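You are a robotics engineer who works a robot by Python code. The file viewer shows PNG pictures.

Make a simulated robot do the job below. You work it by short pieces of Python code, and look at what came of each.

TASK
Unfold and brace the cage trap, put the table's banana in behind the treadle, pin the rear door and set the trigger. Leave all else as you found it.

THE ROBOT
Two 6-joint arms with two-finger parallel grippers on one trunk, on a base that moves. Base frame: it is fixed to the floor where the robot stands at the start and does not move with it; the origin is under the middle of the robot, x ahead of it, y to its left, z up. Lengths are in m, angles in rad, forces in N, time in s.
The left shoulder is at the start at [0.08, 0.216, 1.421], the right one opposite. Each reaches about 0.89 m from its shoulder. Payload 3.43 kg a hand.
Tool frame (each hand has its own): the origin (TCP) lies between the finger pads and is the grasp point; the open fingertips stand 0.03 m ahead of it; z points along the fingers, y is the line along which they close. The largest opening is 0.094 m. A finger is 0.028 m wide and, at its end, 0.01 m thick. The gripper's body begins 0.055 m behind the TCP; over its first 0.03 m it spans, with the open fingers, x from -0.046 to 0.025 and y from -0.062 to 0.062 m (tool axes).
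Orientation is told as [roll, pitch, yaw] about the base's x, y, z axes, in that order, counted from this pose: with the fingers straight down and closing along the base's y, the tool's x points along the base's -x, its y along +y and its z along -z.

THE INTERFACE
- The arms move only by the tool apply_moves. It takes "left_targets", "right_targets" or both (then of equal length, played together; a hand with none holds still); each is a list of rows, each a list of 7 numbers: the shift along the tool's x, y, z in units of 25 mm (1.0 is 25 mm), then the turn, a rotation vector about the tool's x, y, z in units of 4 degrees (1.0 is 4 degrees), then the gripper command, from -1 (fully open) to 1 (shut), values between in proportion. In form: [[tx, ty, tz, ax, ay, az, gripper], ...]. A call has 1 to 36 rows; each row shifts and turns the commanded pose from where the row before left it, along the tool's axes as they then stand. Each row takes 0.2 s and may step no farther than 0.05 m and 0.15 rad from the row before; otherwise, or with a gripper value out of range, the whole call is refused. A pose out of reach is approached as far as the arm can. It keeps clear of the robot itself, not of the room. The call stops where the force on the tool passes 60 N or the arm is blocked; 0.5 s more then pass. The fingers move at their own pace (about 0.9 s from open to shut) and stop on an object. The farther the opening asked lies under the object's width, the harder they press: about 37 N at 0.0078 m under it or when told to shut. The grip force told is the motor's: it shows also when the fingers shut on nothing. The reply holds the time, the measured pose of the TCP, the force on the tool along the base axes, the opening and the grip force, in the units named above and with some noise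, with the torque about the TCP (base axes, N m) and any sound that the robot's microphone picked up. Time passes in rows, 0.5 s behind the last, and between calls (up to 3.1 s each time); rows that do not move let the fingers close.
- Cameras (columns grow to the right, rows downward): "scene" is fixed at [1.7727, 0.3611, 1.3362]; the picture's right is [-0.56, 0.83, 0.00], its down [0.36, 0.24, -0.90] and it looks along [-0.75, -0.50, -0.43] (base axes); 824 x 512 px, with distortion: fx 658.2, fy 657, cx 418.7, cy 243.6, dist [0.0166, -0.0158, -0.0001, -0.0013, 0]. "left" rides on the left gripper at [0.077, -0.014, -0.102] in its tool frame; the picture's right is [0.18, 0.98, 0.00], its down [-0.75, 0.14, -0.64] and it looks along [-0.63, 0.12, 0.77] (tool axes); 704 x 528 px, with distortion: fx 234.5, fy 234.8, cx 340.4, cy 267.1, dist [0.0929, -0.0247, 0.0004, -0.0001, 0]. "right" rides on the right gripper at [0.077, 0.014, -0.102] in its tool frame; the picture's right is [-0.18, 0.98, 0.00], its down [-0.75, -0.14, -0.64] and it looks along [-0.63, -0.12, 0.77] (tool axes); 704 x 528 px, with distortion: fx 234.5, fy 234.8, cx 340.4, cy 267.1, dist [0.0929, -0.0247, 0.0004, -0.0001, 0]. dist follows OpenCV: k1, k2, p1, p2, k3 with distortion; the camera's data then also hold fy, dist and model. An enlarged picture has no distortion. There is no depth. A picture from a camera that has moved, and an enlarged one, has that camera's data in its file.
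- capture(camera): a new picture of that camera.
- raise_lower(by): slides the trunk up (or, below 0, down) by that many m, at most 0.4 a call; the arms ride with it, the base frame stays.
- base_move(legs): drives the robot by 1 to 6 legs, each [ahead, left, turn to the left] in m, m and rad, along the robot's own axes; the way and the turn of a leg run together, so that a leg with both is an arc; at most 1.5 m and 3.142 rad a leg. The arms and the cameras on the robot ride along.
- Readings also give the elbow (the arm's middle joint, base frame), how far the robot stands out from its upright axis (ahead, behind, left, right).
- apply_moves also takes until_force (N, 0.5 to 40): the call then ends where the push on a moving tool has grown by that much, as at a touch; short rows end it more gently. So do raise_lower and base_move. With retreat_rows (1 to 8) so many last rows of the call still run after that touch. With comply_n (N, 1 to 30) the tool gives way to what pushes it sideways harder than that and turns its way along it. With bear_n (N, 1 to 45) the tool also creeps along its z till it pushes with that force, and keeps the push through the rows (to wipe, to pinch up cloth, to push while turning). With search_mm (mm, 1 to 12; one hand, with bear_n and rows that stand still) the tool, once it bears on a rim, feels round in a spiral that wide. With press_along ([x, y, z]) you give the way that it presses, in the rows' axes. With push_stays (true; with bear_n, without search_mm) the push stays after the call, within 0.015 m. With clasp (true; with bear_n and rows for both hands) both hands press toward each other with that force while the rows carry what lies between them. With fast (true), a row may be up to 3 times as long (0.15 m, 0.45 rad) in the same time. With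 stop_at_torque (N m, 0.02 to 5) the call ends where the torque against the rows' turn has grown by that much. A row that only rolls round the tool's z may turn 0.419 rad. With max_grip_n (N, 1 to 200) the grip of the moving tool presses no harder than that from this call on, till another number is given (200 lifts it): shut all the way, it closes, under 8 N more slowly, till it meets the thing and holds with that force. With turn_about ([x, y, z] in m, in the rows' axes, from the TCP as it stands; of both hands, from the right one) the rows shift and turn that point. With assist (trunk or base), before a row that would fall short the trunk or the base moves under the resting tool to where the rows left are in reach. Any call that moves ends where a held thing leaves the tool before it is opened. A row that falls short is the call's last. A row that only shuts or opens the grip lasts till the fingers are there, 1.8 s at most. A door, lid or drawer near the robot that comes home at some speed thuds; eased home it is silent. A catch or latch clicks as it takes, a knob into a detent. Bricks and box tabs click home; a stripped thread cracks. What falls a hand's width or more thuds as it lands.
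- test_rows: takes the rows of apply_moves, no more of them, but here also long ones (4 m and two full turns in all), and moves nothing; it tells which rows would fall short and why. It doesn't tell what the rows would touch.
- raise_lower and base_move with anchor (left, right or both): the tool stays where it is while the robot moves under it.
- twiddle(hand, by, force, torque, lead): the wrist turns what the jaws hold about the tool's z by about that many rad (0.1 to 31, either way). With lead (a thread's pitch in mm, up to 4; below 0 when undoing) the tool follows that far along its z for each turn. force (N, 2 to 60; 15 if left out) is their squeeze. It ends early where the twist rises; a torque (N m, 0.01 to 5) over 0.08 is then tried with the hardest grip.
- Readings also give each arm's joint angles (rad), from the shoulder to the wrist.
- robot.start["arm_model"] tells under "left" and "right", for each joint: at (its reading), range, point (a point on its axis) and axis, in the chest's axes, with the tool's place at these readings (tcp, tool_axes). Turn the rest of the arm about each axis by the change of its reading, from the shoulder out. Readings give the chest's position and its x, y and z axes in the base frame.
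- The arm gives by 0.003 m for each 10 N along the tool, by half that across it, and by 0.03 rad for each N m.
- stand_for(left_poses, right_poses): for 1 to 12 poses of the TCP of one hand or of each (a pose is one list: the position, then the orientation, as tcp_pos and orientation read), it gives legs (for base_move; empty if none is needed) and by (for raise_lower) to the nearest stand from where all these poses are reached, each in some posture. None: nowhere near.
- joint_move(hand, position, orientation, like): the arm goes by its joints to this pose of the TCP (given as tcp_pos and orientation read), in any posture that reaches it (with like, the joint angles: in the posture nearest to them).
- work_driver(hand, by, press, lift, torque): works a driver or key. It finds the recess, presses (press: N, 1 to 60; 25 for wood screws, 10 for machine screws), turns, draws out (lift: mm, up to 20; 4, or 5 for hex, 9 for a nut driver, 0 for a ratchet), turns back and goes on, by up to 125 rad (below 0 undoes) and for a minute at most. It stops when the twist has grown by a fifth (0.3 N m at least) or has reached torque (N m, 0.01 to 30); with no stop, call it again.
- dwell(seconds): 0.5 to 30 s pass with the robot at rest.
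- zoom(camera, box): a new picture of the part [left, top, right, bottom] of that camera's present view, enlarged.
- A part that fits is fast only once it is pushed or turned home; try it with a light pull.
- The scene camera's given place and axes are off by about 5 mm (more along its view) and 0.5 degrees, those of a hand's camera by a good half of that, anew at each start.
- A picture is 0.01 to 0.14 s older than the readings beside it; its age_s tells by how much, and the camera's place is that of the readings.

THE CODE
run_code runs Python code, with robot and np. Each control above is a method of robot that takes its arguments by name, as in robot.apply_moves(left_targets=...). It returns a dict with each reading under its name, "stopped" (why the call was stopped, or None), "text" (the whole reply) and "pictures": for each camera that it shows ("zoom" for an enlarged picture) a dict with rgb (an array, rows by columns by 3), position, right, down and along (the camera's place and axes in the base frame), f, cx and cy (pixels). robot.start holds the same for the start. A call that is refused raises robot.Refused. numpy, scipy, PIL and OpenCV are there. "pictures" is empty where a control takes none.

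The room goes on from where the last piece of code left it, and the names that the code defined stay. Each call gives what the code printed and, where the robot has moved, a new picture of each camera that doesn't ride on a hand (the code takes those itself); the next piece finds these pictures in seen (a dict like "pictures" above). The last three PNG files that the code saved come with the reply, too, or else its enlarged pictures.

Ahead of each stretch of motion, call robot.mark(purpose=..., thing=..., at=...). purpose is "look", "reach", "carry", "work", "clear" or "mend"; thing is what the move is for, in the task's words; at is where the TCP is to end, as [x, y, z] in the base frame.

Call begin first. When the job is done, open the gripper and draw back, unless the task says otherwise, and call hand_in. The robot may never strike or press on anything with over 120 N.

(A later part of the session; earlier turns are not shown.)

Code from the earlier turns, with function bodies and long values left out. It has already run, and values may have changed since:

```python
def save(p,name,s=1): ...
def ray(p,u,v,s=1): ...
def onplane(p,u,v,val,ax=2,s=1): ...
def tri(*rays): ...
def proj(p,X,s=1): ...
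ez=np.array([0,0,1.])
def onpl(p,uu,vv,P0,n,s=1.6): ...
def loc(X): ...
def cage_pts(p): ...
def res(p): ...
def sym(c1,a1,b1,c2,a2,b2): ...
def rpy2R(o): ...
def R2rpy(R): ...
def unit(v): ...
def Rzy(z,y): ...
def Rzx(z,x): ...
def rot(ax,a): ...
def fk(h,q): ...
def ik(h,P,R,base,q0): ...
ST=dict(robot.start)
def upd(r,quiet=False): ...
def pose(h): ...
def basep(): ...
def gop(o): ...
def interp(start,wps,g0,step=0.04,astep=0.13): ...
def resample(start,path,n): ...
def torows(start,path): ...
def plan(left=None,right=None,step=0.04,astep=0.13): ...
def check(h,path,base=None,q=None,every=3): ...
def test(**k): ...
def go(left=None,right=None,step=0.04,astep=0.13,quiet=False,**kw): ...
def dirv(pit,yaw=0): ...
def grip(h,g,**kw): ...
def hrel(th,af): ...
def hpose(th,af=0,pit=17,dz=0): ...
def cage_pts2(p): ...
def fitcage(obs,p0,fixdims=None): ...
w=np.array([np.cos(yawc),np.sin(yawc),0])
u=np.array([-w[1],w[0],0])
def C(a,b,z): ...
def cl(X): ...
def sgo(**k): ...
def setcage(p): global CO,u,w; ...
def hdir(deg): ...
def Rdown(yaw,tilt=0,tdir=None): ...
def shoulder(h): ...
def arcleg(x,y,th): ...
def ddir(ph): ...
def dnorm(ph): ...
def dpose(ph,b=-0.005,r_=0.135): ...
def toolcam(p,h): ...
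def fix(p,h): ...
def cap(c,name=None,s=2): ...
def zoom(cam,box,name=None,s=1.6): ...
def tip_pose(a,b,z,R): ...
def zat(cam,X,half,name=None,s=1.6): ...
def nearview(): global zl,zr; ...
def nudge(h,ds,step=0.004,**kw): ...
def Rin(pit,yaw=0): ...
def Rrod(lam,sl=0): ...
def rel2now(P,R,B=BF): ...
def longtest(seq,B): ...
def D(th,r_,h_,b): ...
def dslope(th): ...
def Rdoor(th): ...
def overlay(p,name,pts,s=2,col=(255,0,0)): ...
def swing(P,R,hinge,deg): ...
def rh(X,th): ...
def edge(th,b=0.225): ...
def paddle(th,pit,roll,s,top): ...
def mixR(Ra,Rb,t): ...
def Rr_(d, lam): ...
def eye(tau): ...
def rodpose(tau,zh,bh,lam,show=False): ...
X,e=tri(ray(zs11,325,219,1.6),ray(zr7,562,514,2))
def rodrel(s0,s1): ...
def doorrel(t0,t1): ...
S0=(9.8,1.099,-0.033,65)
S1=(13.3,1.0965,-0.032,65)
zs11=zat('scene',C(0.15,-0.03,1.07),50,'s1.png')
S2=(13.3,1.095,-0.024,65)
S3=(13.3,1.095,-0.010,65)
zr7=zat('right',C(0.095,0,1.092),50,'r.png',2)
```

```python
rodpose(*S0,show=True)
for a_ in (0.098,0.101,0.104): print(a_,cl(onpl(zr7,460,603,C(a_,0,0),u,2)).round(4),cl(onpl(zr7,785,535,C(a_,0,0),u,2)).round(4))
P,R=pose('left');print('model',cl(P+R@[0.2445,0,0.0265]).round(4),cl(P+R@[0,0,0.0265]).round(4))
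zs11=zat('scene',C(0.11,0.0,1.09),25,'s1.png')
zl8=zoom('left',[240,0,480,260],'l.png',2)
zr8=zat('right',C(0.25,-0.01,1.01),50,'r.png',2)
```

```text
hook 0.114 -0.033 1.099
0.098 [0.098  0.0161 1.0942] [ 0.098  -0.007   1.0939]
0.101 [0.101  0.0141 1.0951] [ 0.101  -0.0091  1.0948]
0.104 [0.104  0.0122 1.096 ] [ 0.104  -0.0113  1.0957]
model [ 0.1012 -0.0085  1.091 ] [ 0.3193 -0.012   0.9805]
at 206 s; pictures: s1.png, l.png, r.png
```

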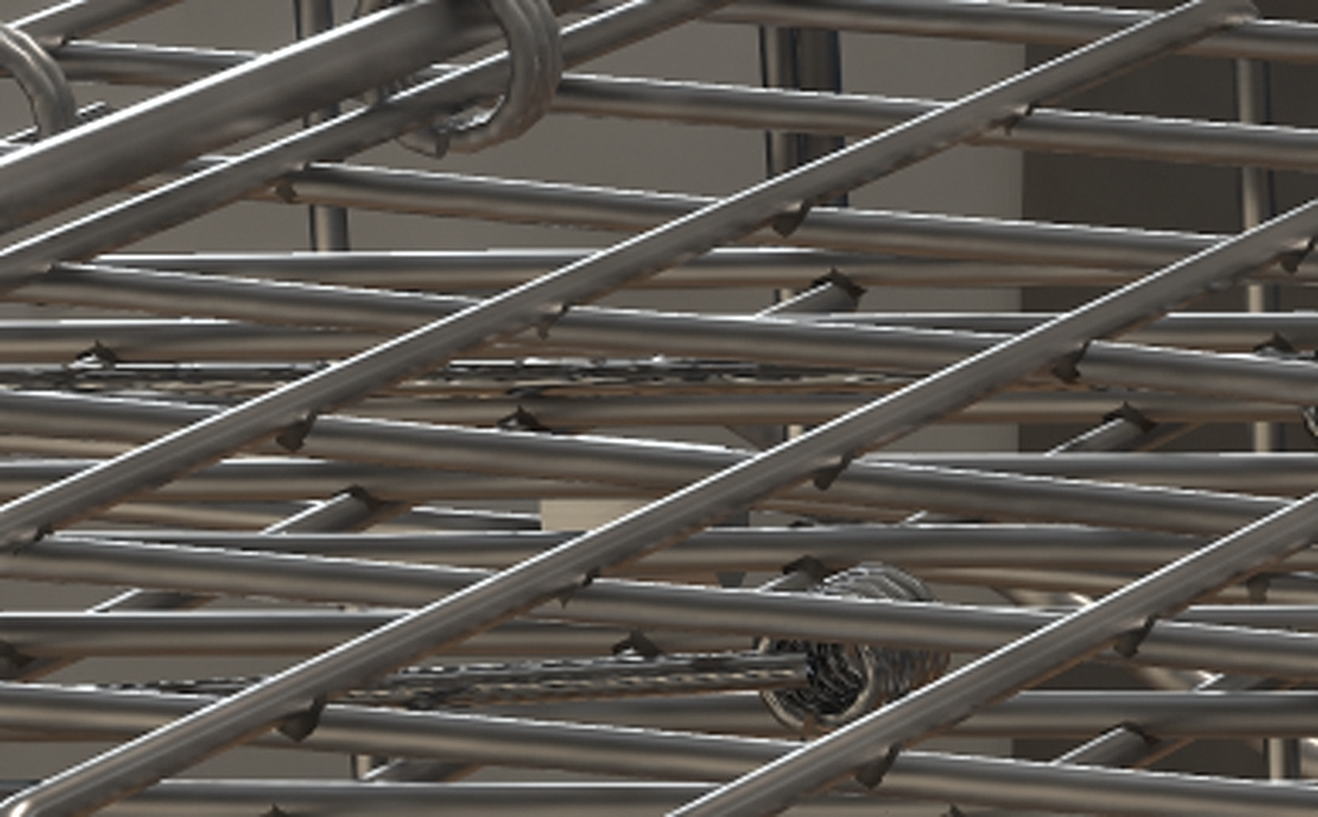

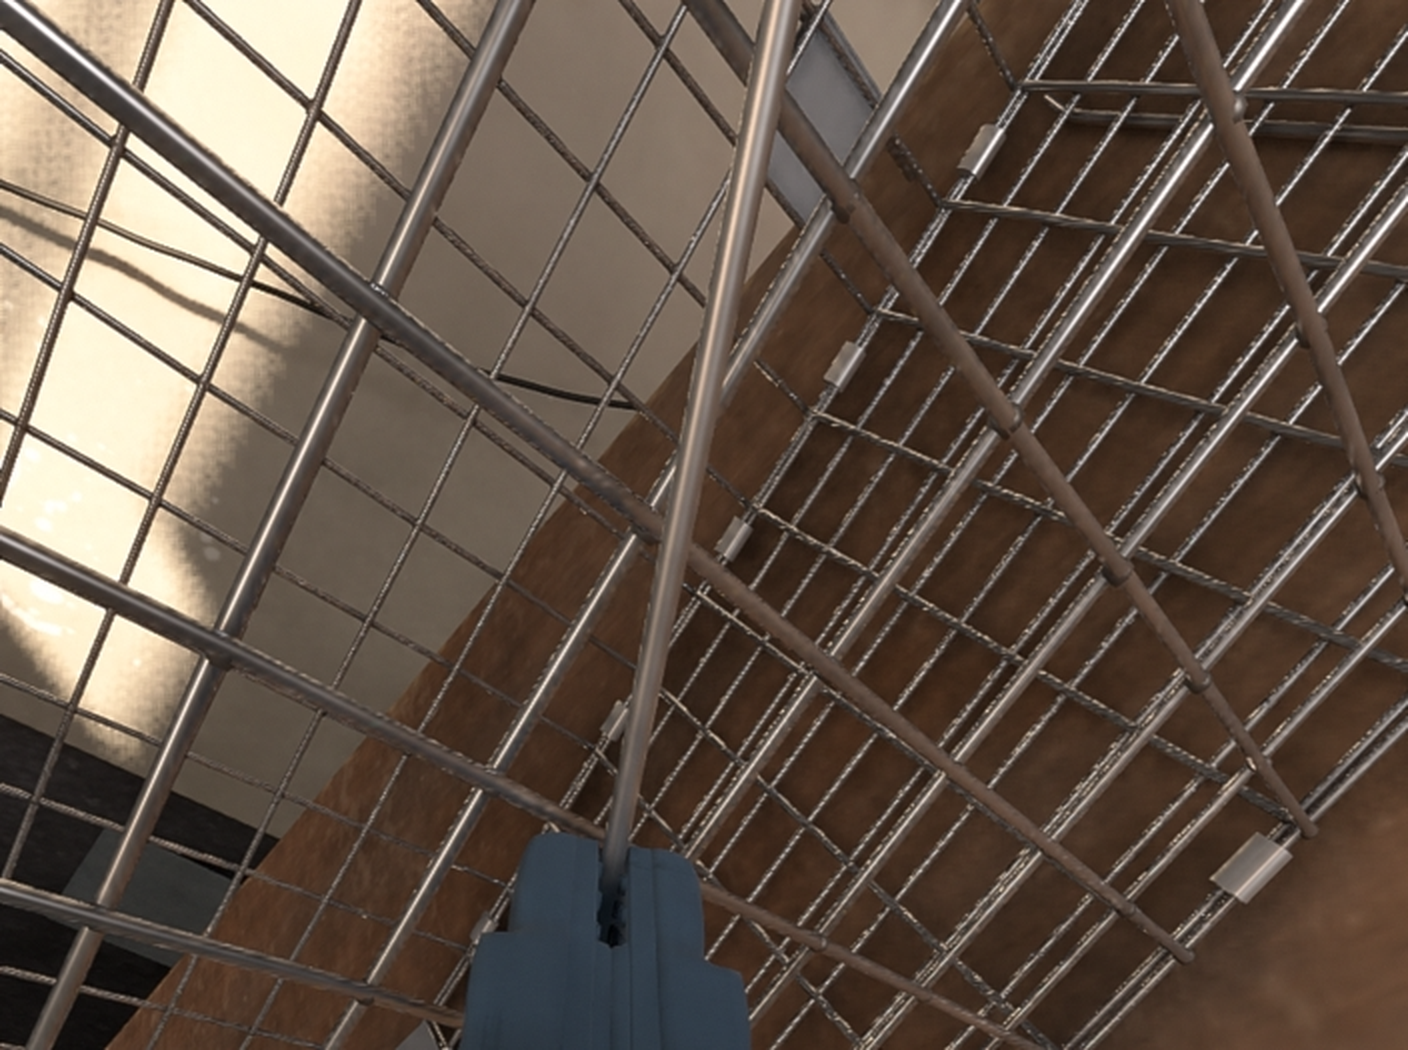

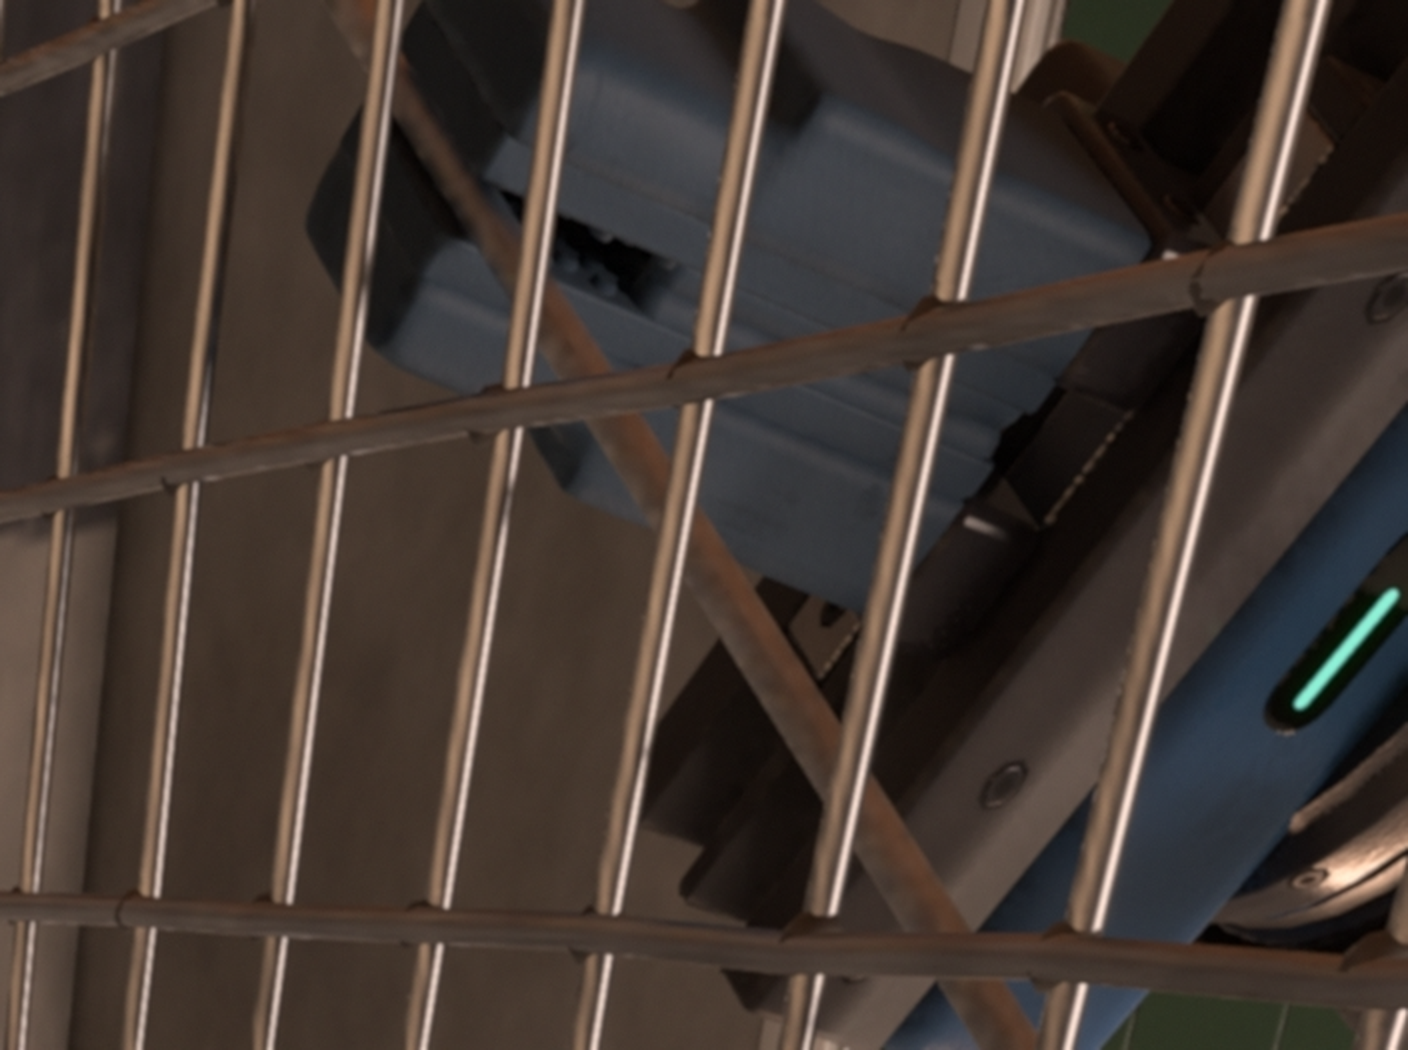

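```python
S4=(12.2,1.0915,-0.009,65)
r=sgo(left=[rodrel(S3,S4)],right=[doorrel(4.2,6.6)+(0.004,)],until_force=4)
zr7=zat('right',C(0.095,0,1.092),50,'r.png',2)
zr8=zat('right',C(0.25,-0.01,1.01),50,'s0.png',1.3)
```

```text
hook 0.1065 -0.009 1.0915
stopped: None | base [0.6368, -1.0549, 1.057] chest z 1.3516
  left [0.7727, -0.2962, 0.9876] [-1.124, 0.468, 1.884] F [-0.5, 1.3, 0.0] T [0.06, 0.06, 0.05] open 0.0025 10.8 q [0.347, 0.668, 0.0, 0.948, 1.154, -1.344, 0.658] elb [0.5307, -0.6307, 1.0912]
  right [1.1458, -0.629, 1.0583] [-1.035, -1.569, 2.91] F [0.2, -0.8, -3.1] T [0.0, 0.01, -0.01] open 0.0002 5.2 q [0.394, 0.23, 0.0, 1.621, 1.466, -1.225, -1.274] elb [0.9615, -1.0172, 1.0082]
  >> left joints allow a turn about the tool's z of: [3.665, -2.269]
  >> right joints allow a turn about the tool's z of: [4.189, -1.745]
at 207 s; pictures: scene, r.png, s0.png
```

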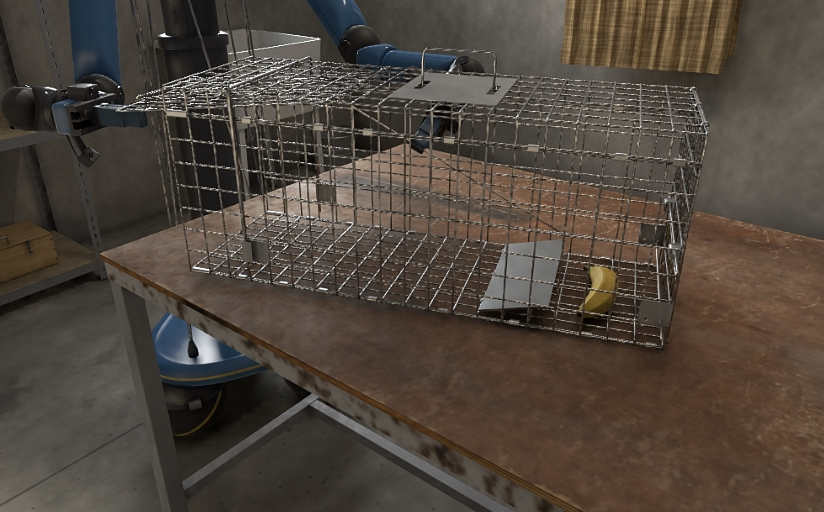

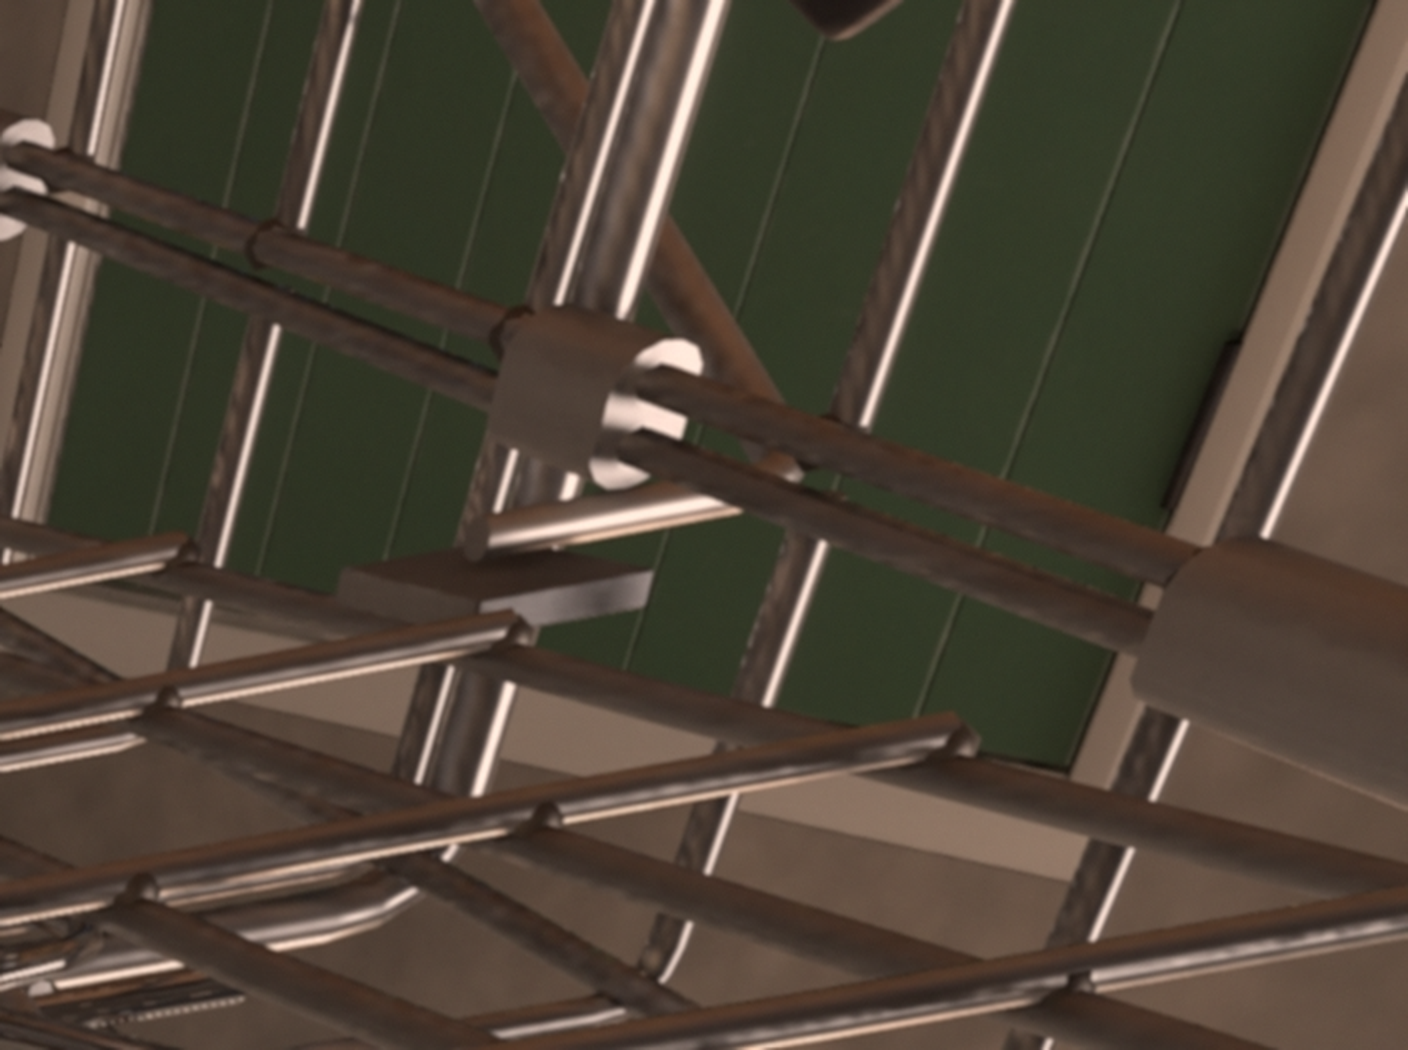

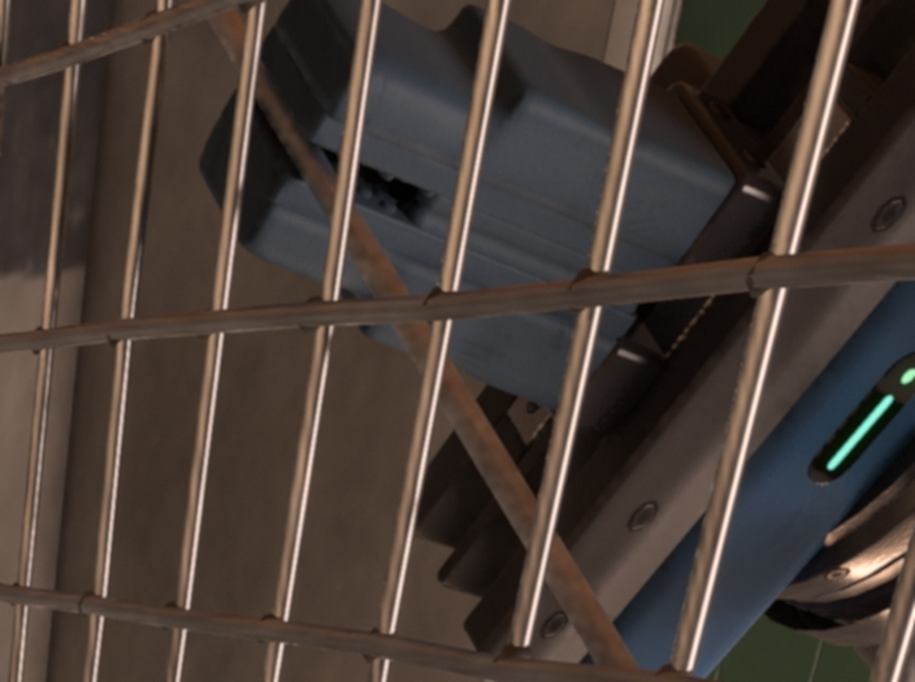

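```python
r=nudge('right',[[0,0,-0.009],[0,0,-0.009],[0,0,-0.009],[0,0,-0.009]],step=0.002)
zr7=zat('right',C(0.095,0,1.092),50,'r.png',2)
zs=zat('scene',C(-0.08,0.23,1.07),50,'s1.png')
zs7b=zat('scene',C(0.57,0.0,0.82),50,'s0.png',1.2)
```

```text
stopped: None | base [0.6368, -1.0549, 1.057] chest z 1.3516
  left [0.7729, -0.2968, 0.9869] [-1.12, 0.467, 1.885] F [-0.2, 0.2, -5.3] T [0.08, 0.15, 0.01] open 0.0025 10.7 q [0.346, 0.67, 0.0, 0.944, 1.15, -1.344, 0.656] elb [0.5307, -0.6307, 1.0912]
  right [1.1457, -0.6262, 1.0503] [-0.521, -1.571, 2.394] F [0.9, -0.6, -0.1] T [0.01, 0.0, 0.03] open 0.0002 5.6 q [0.391, 0.225, 0.0, 1.602, 1.473, -1.222, -1.297] elb [0.9584, -1.0206, 1.0053]
  >> left_mean force: [-0.15, -0.12, -4.88]
  >> right_mean force: [0.09, -0.16, -0.05]
  >> right joints allow a turn about the tool's z of: [4.189, -1.571]
at 209 s; pictures: scene, r.png, s1.png, s0.png
```

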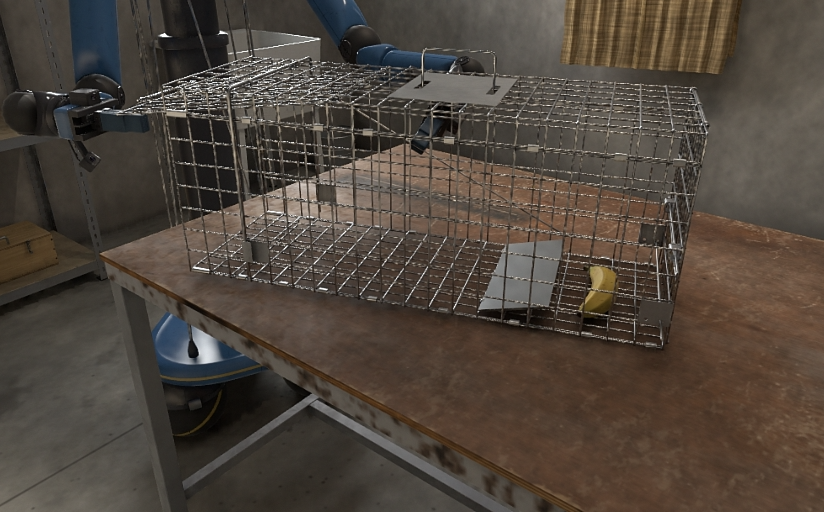

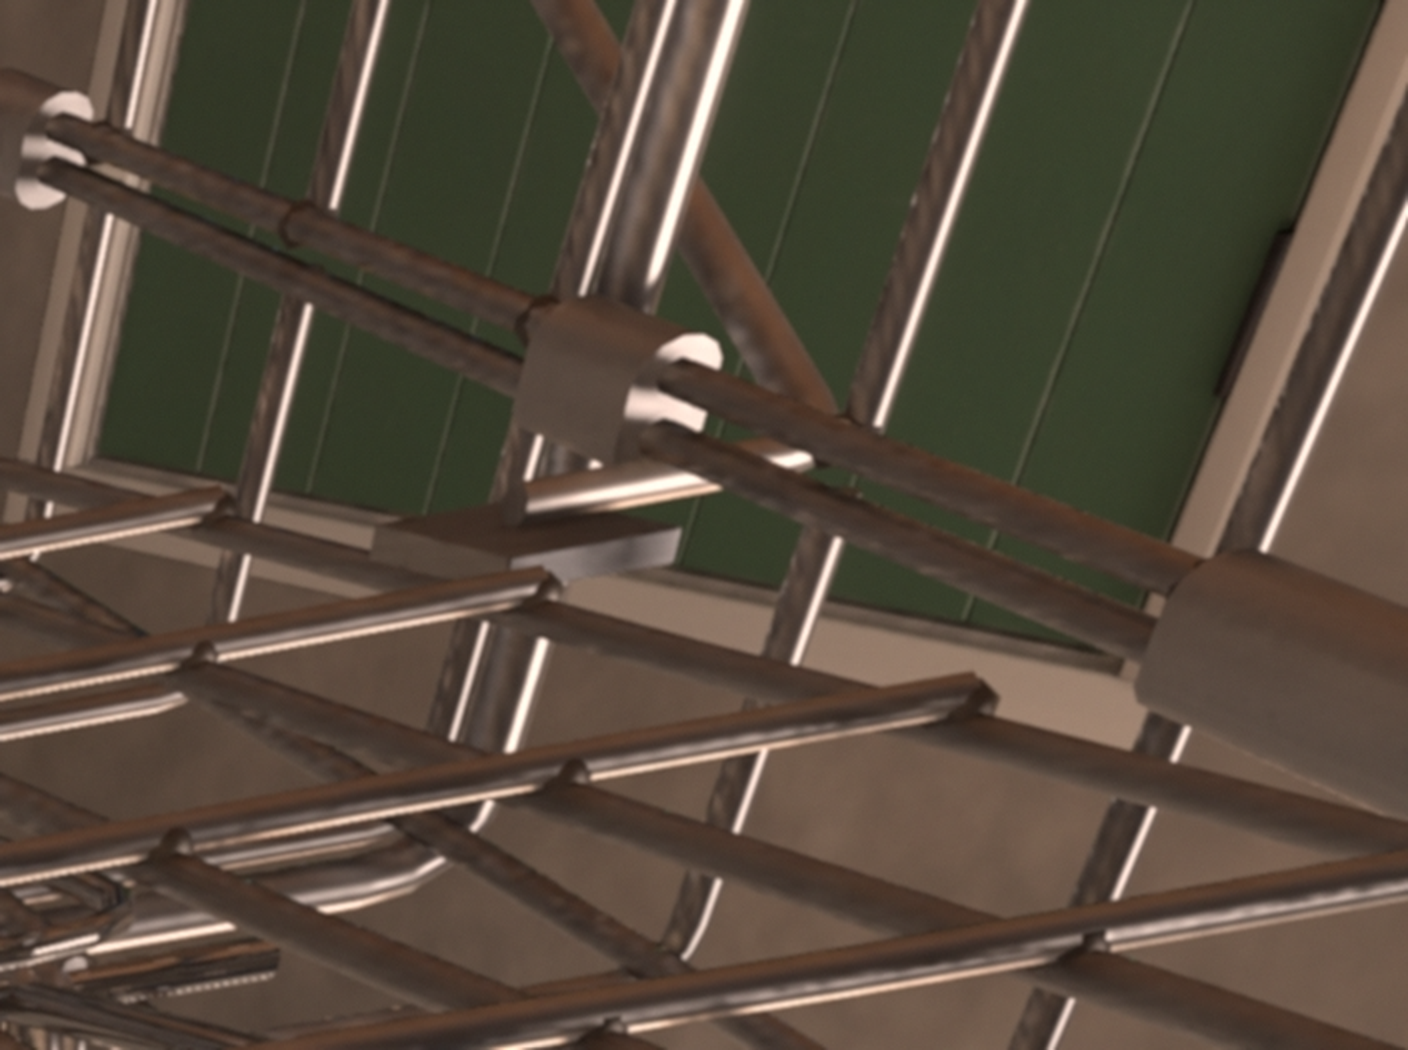

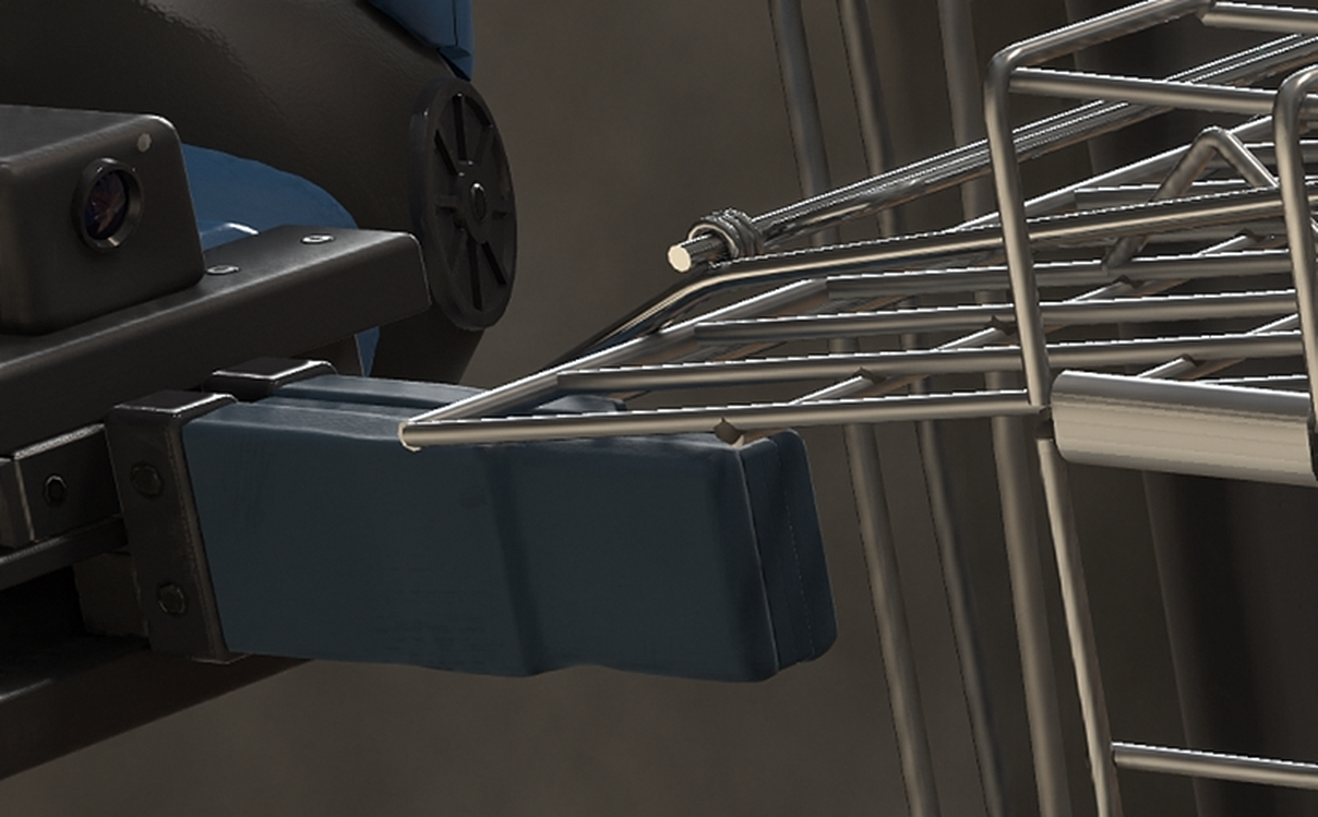

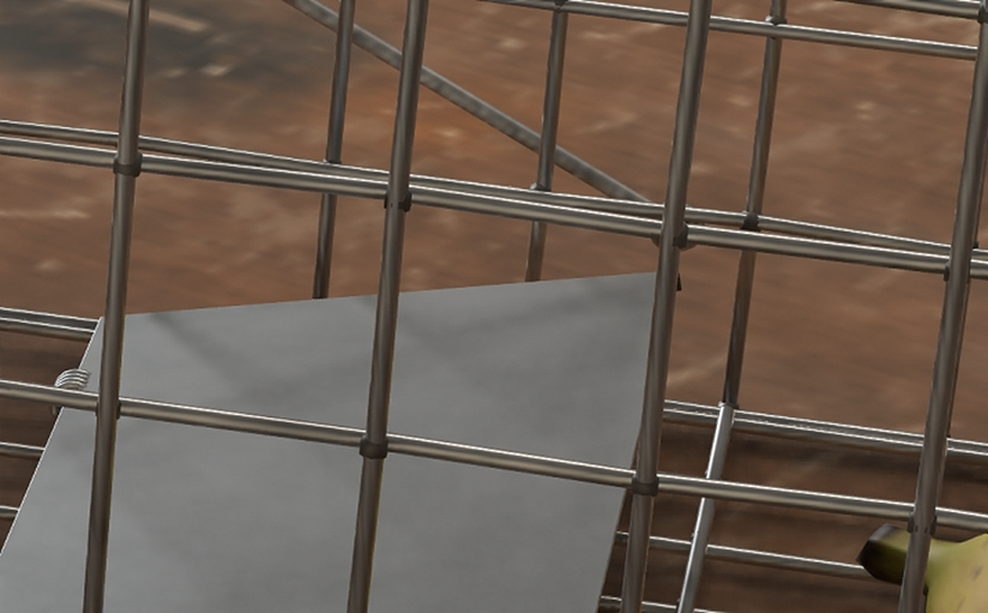

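```python
P,R=pose('left')
robot.mark(purpose='clear',thing='trigger rod',at=(P-0.03*R[:,2]).tolist())
r=grip('left',gop(0.012))
if r['stopped'] is None and ST['left_opening']>0.008:
    r=sgo(left=[(P-0.008*R[:,2],R,None,0.008),(P-0.10*R[:,2]-0.02*u,R,-1,0.03)])
zr7=zat('right',C(0.095,0,1.092),50,'r.png',2)
zs7c=zat('scene',C(0.57,0.0,0.82),50,'s0.png',1.2)
```

```text
stopped: None | base [0.6368, -1.0549, 1.057] chest z 1.3507
  left [0.7742, -0.2958, 0.9864] [-1.128, 0.465, 1.882] F [-0.2, -1.5, 1.0] T [0.03, -0.01, -0.01] open 0.0115 0.2 q [0.346, 0.674, 0.0, 0.932, 1.159, -1.337, 0.642] elb [0.5316, -0.6304, 1.0911]
  right [1.1463, -0.6274, 1.0507] [-0.791, -1.569, 2.666] F [-0.5, 0.4, 0.2] T [-0.02, 0.04, 0.03] open 0.0002 5.9 q [0.393, 0.225, 0.0, 1.602, 1.473, -1.222, -1.299] elb [0.9584, -1.0206, 1.0053]
  >> left_mean force: [0.06, 0.53, -0.43]
  >> right_mean force: [0.31, 0.18, 0.0]
  >> left joints allow a turn about the tool's z of: [3.665, -2.269]
stopped: None | base [0.6368, -1.0549, 1.057] chest z 1.3507
  left [0.6867, -0.3268, 1.0255] [-1.118, 0.467, 1.889] F [0.1, -0.7, 0.4] T [-0.01, -0.02, -0.03] open 0.0941 0.0 q [0.496, 0.545, 0.0, 1.288, 1.154, -1.566, 0.798] elb [0.4951, -0.6644, 1.0573]
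  right [1.146, -0.6278, 1.0511] [-1.062, -1.569, 2.937] F [0.0, 0.6, 0.4] T [0.03, -0.03, 0.01] open 0.0002 5.8 q [0.393, 0.225, 0.0, 1.602, 1.473, -1.222, -1.299] elb [0.9584, -1.0206, 1.0053]
  >> left joints allow a turn about the tool's z of: [3.665, -2.094]
at 213 s; pictures: scene, r.png, s0.png
```

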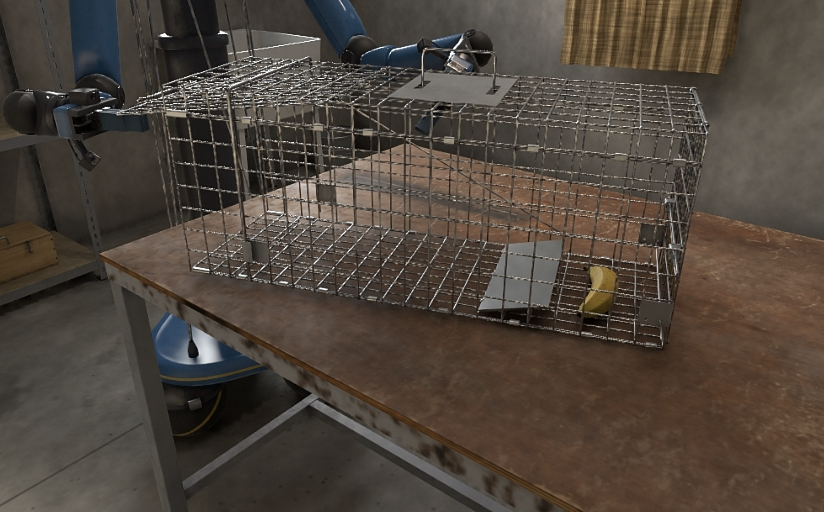

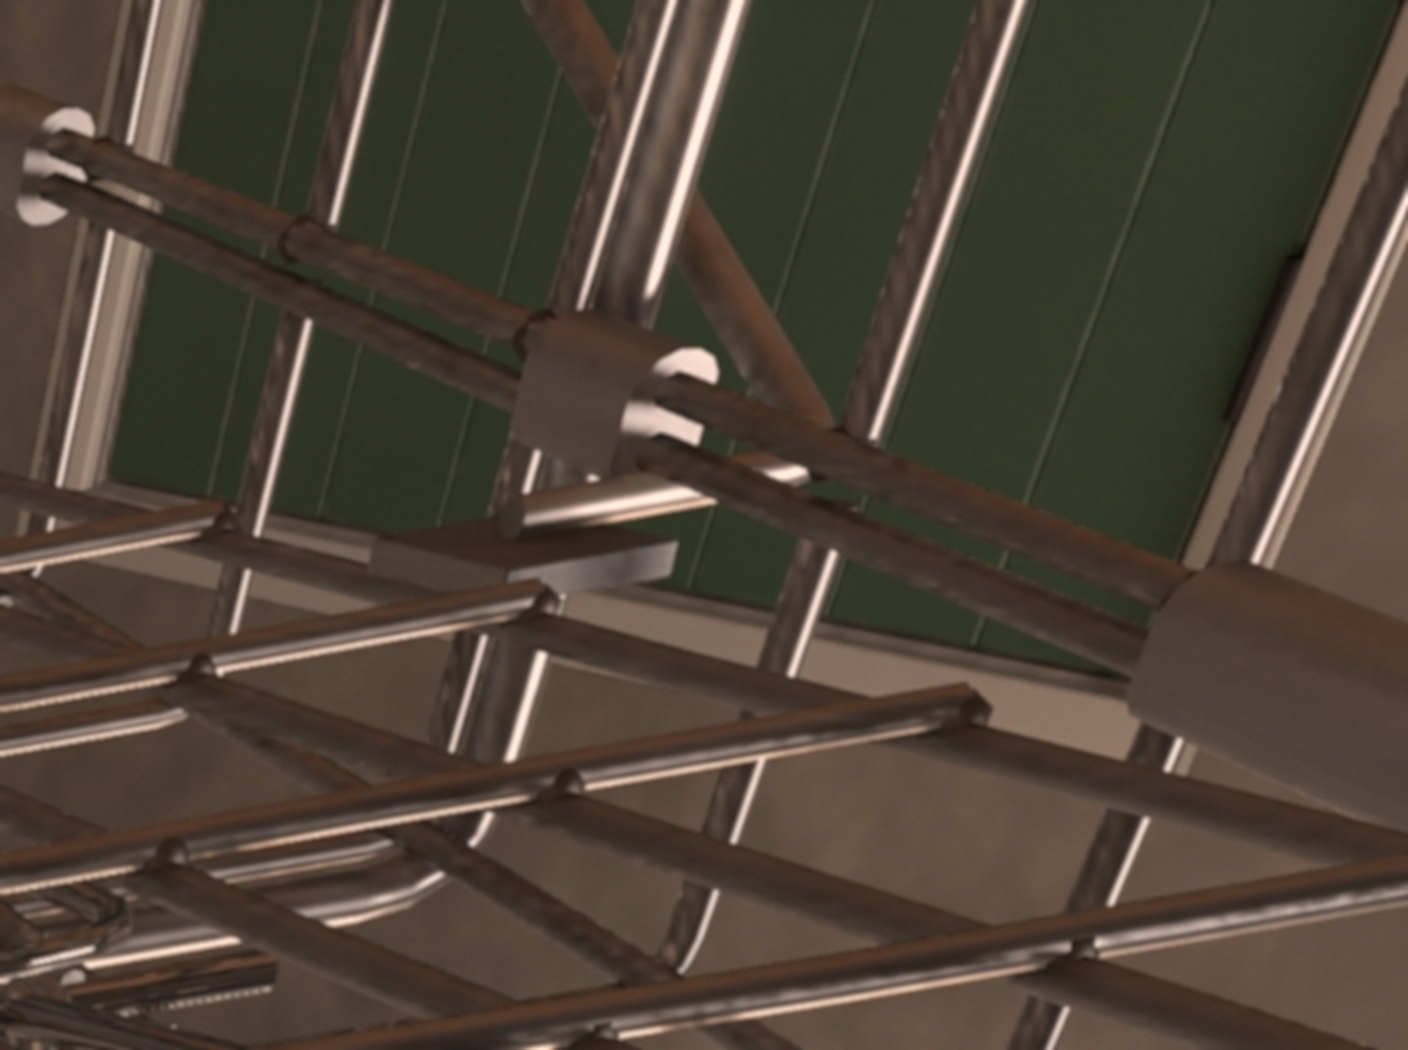

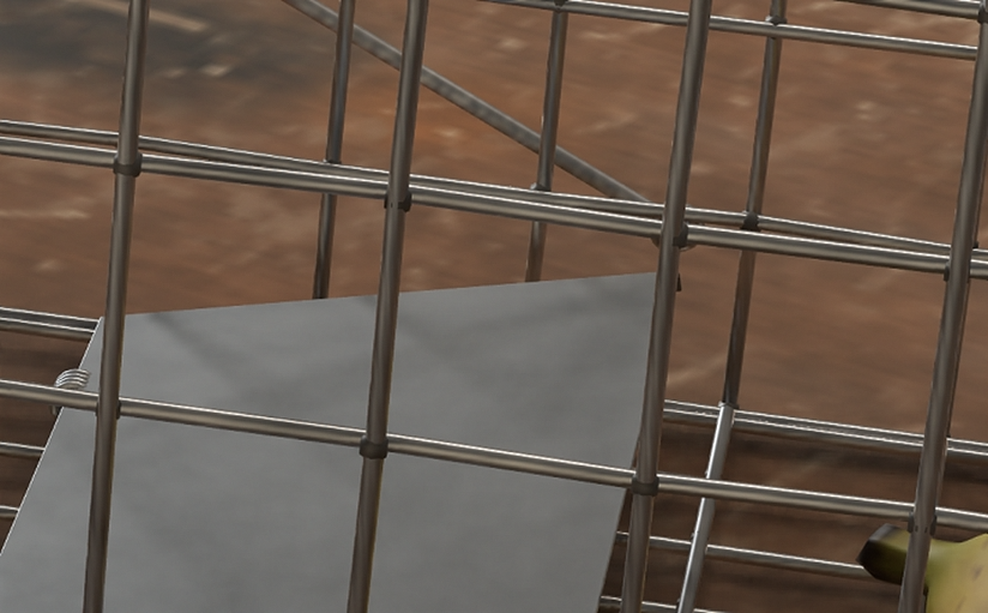

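```python
P,R=pose('right');PE=C(-0.19,0.235,0.99)
robot.mark(purpose='clear',thing='front door',at=PE.tolist())
r=sgo(right=[(P-0.012*ez+0.002*w,R,None,0.012),(P-0.04*ez-0.012*u+0.005*w,R,None,0.02),(PE,Rin(8),-1,0.03)])
pS=cap('scene','s0.png');pLf=cap('left','l.png');pRf=cap('right','r.png')
```

```text
stopped: None | base [0.6368, -1.0549, 1.057] chest z 1.3507
  left [0.687, -0.3263, 1.0254] [-1.118, 0.466, 1.887] F [0.3, -0.1, -0.1] T [0.0, -0.01, -0.01] open 0.0941 0.1 q [0.496, 0.546, 0.0, 1.285, 1.155, -1.567, 0.798] elb [0.4959, -0.6616, 1.0606]
  right [1.183, -0.7117, 0.9894] [0.045, -1.433, 1.824] F [0.2, 0.1, 0.4] T [0.02, 0.0, 0.0] open 0.0941 0.0 q [0.595, 0.178, 0.0, 1.56, 1.407, -1.431, -1.374] elb [0.9564, -1.0464, 1.0012]
  >> right joints allow a turn about the tool's z of: [4.363, -1.571]
at 216 s; pictures: scene, s0.png, l.png, r.png
```

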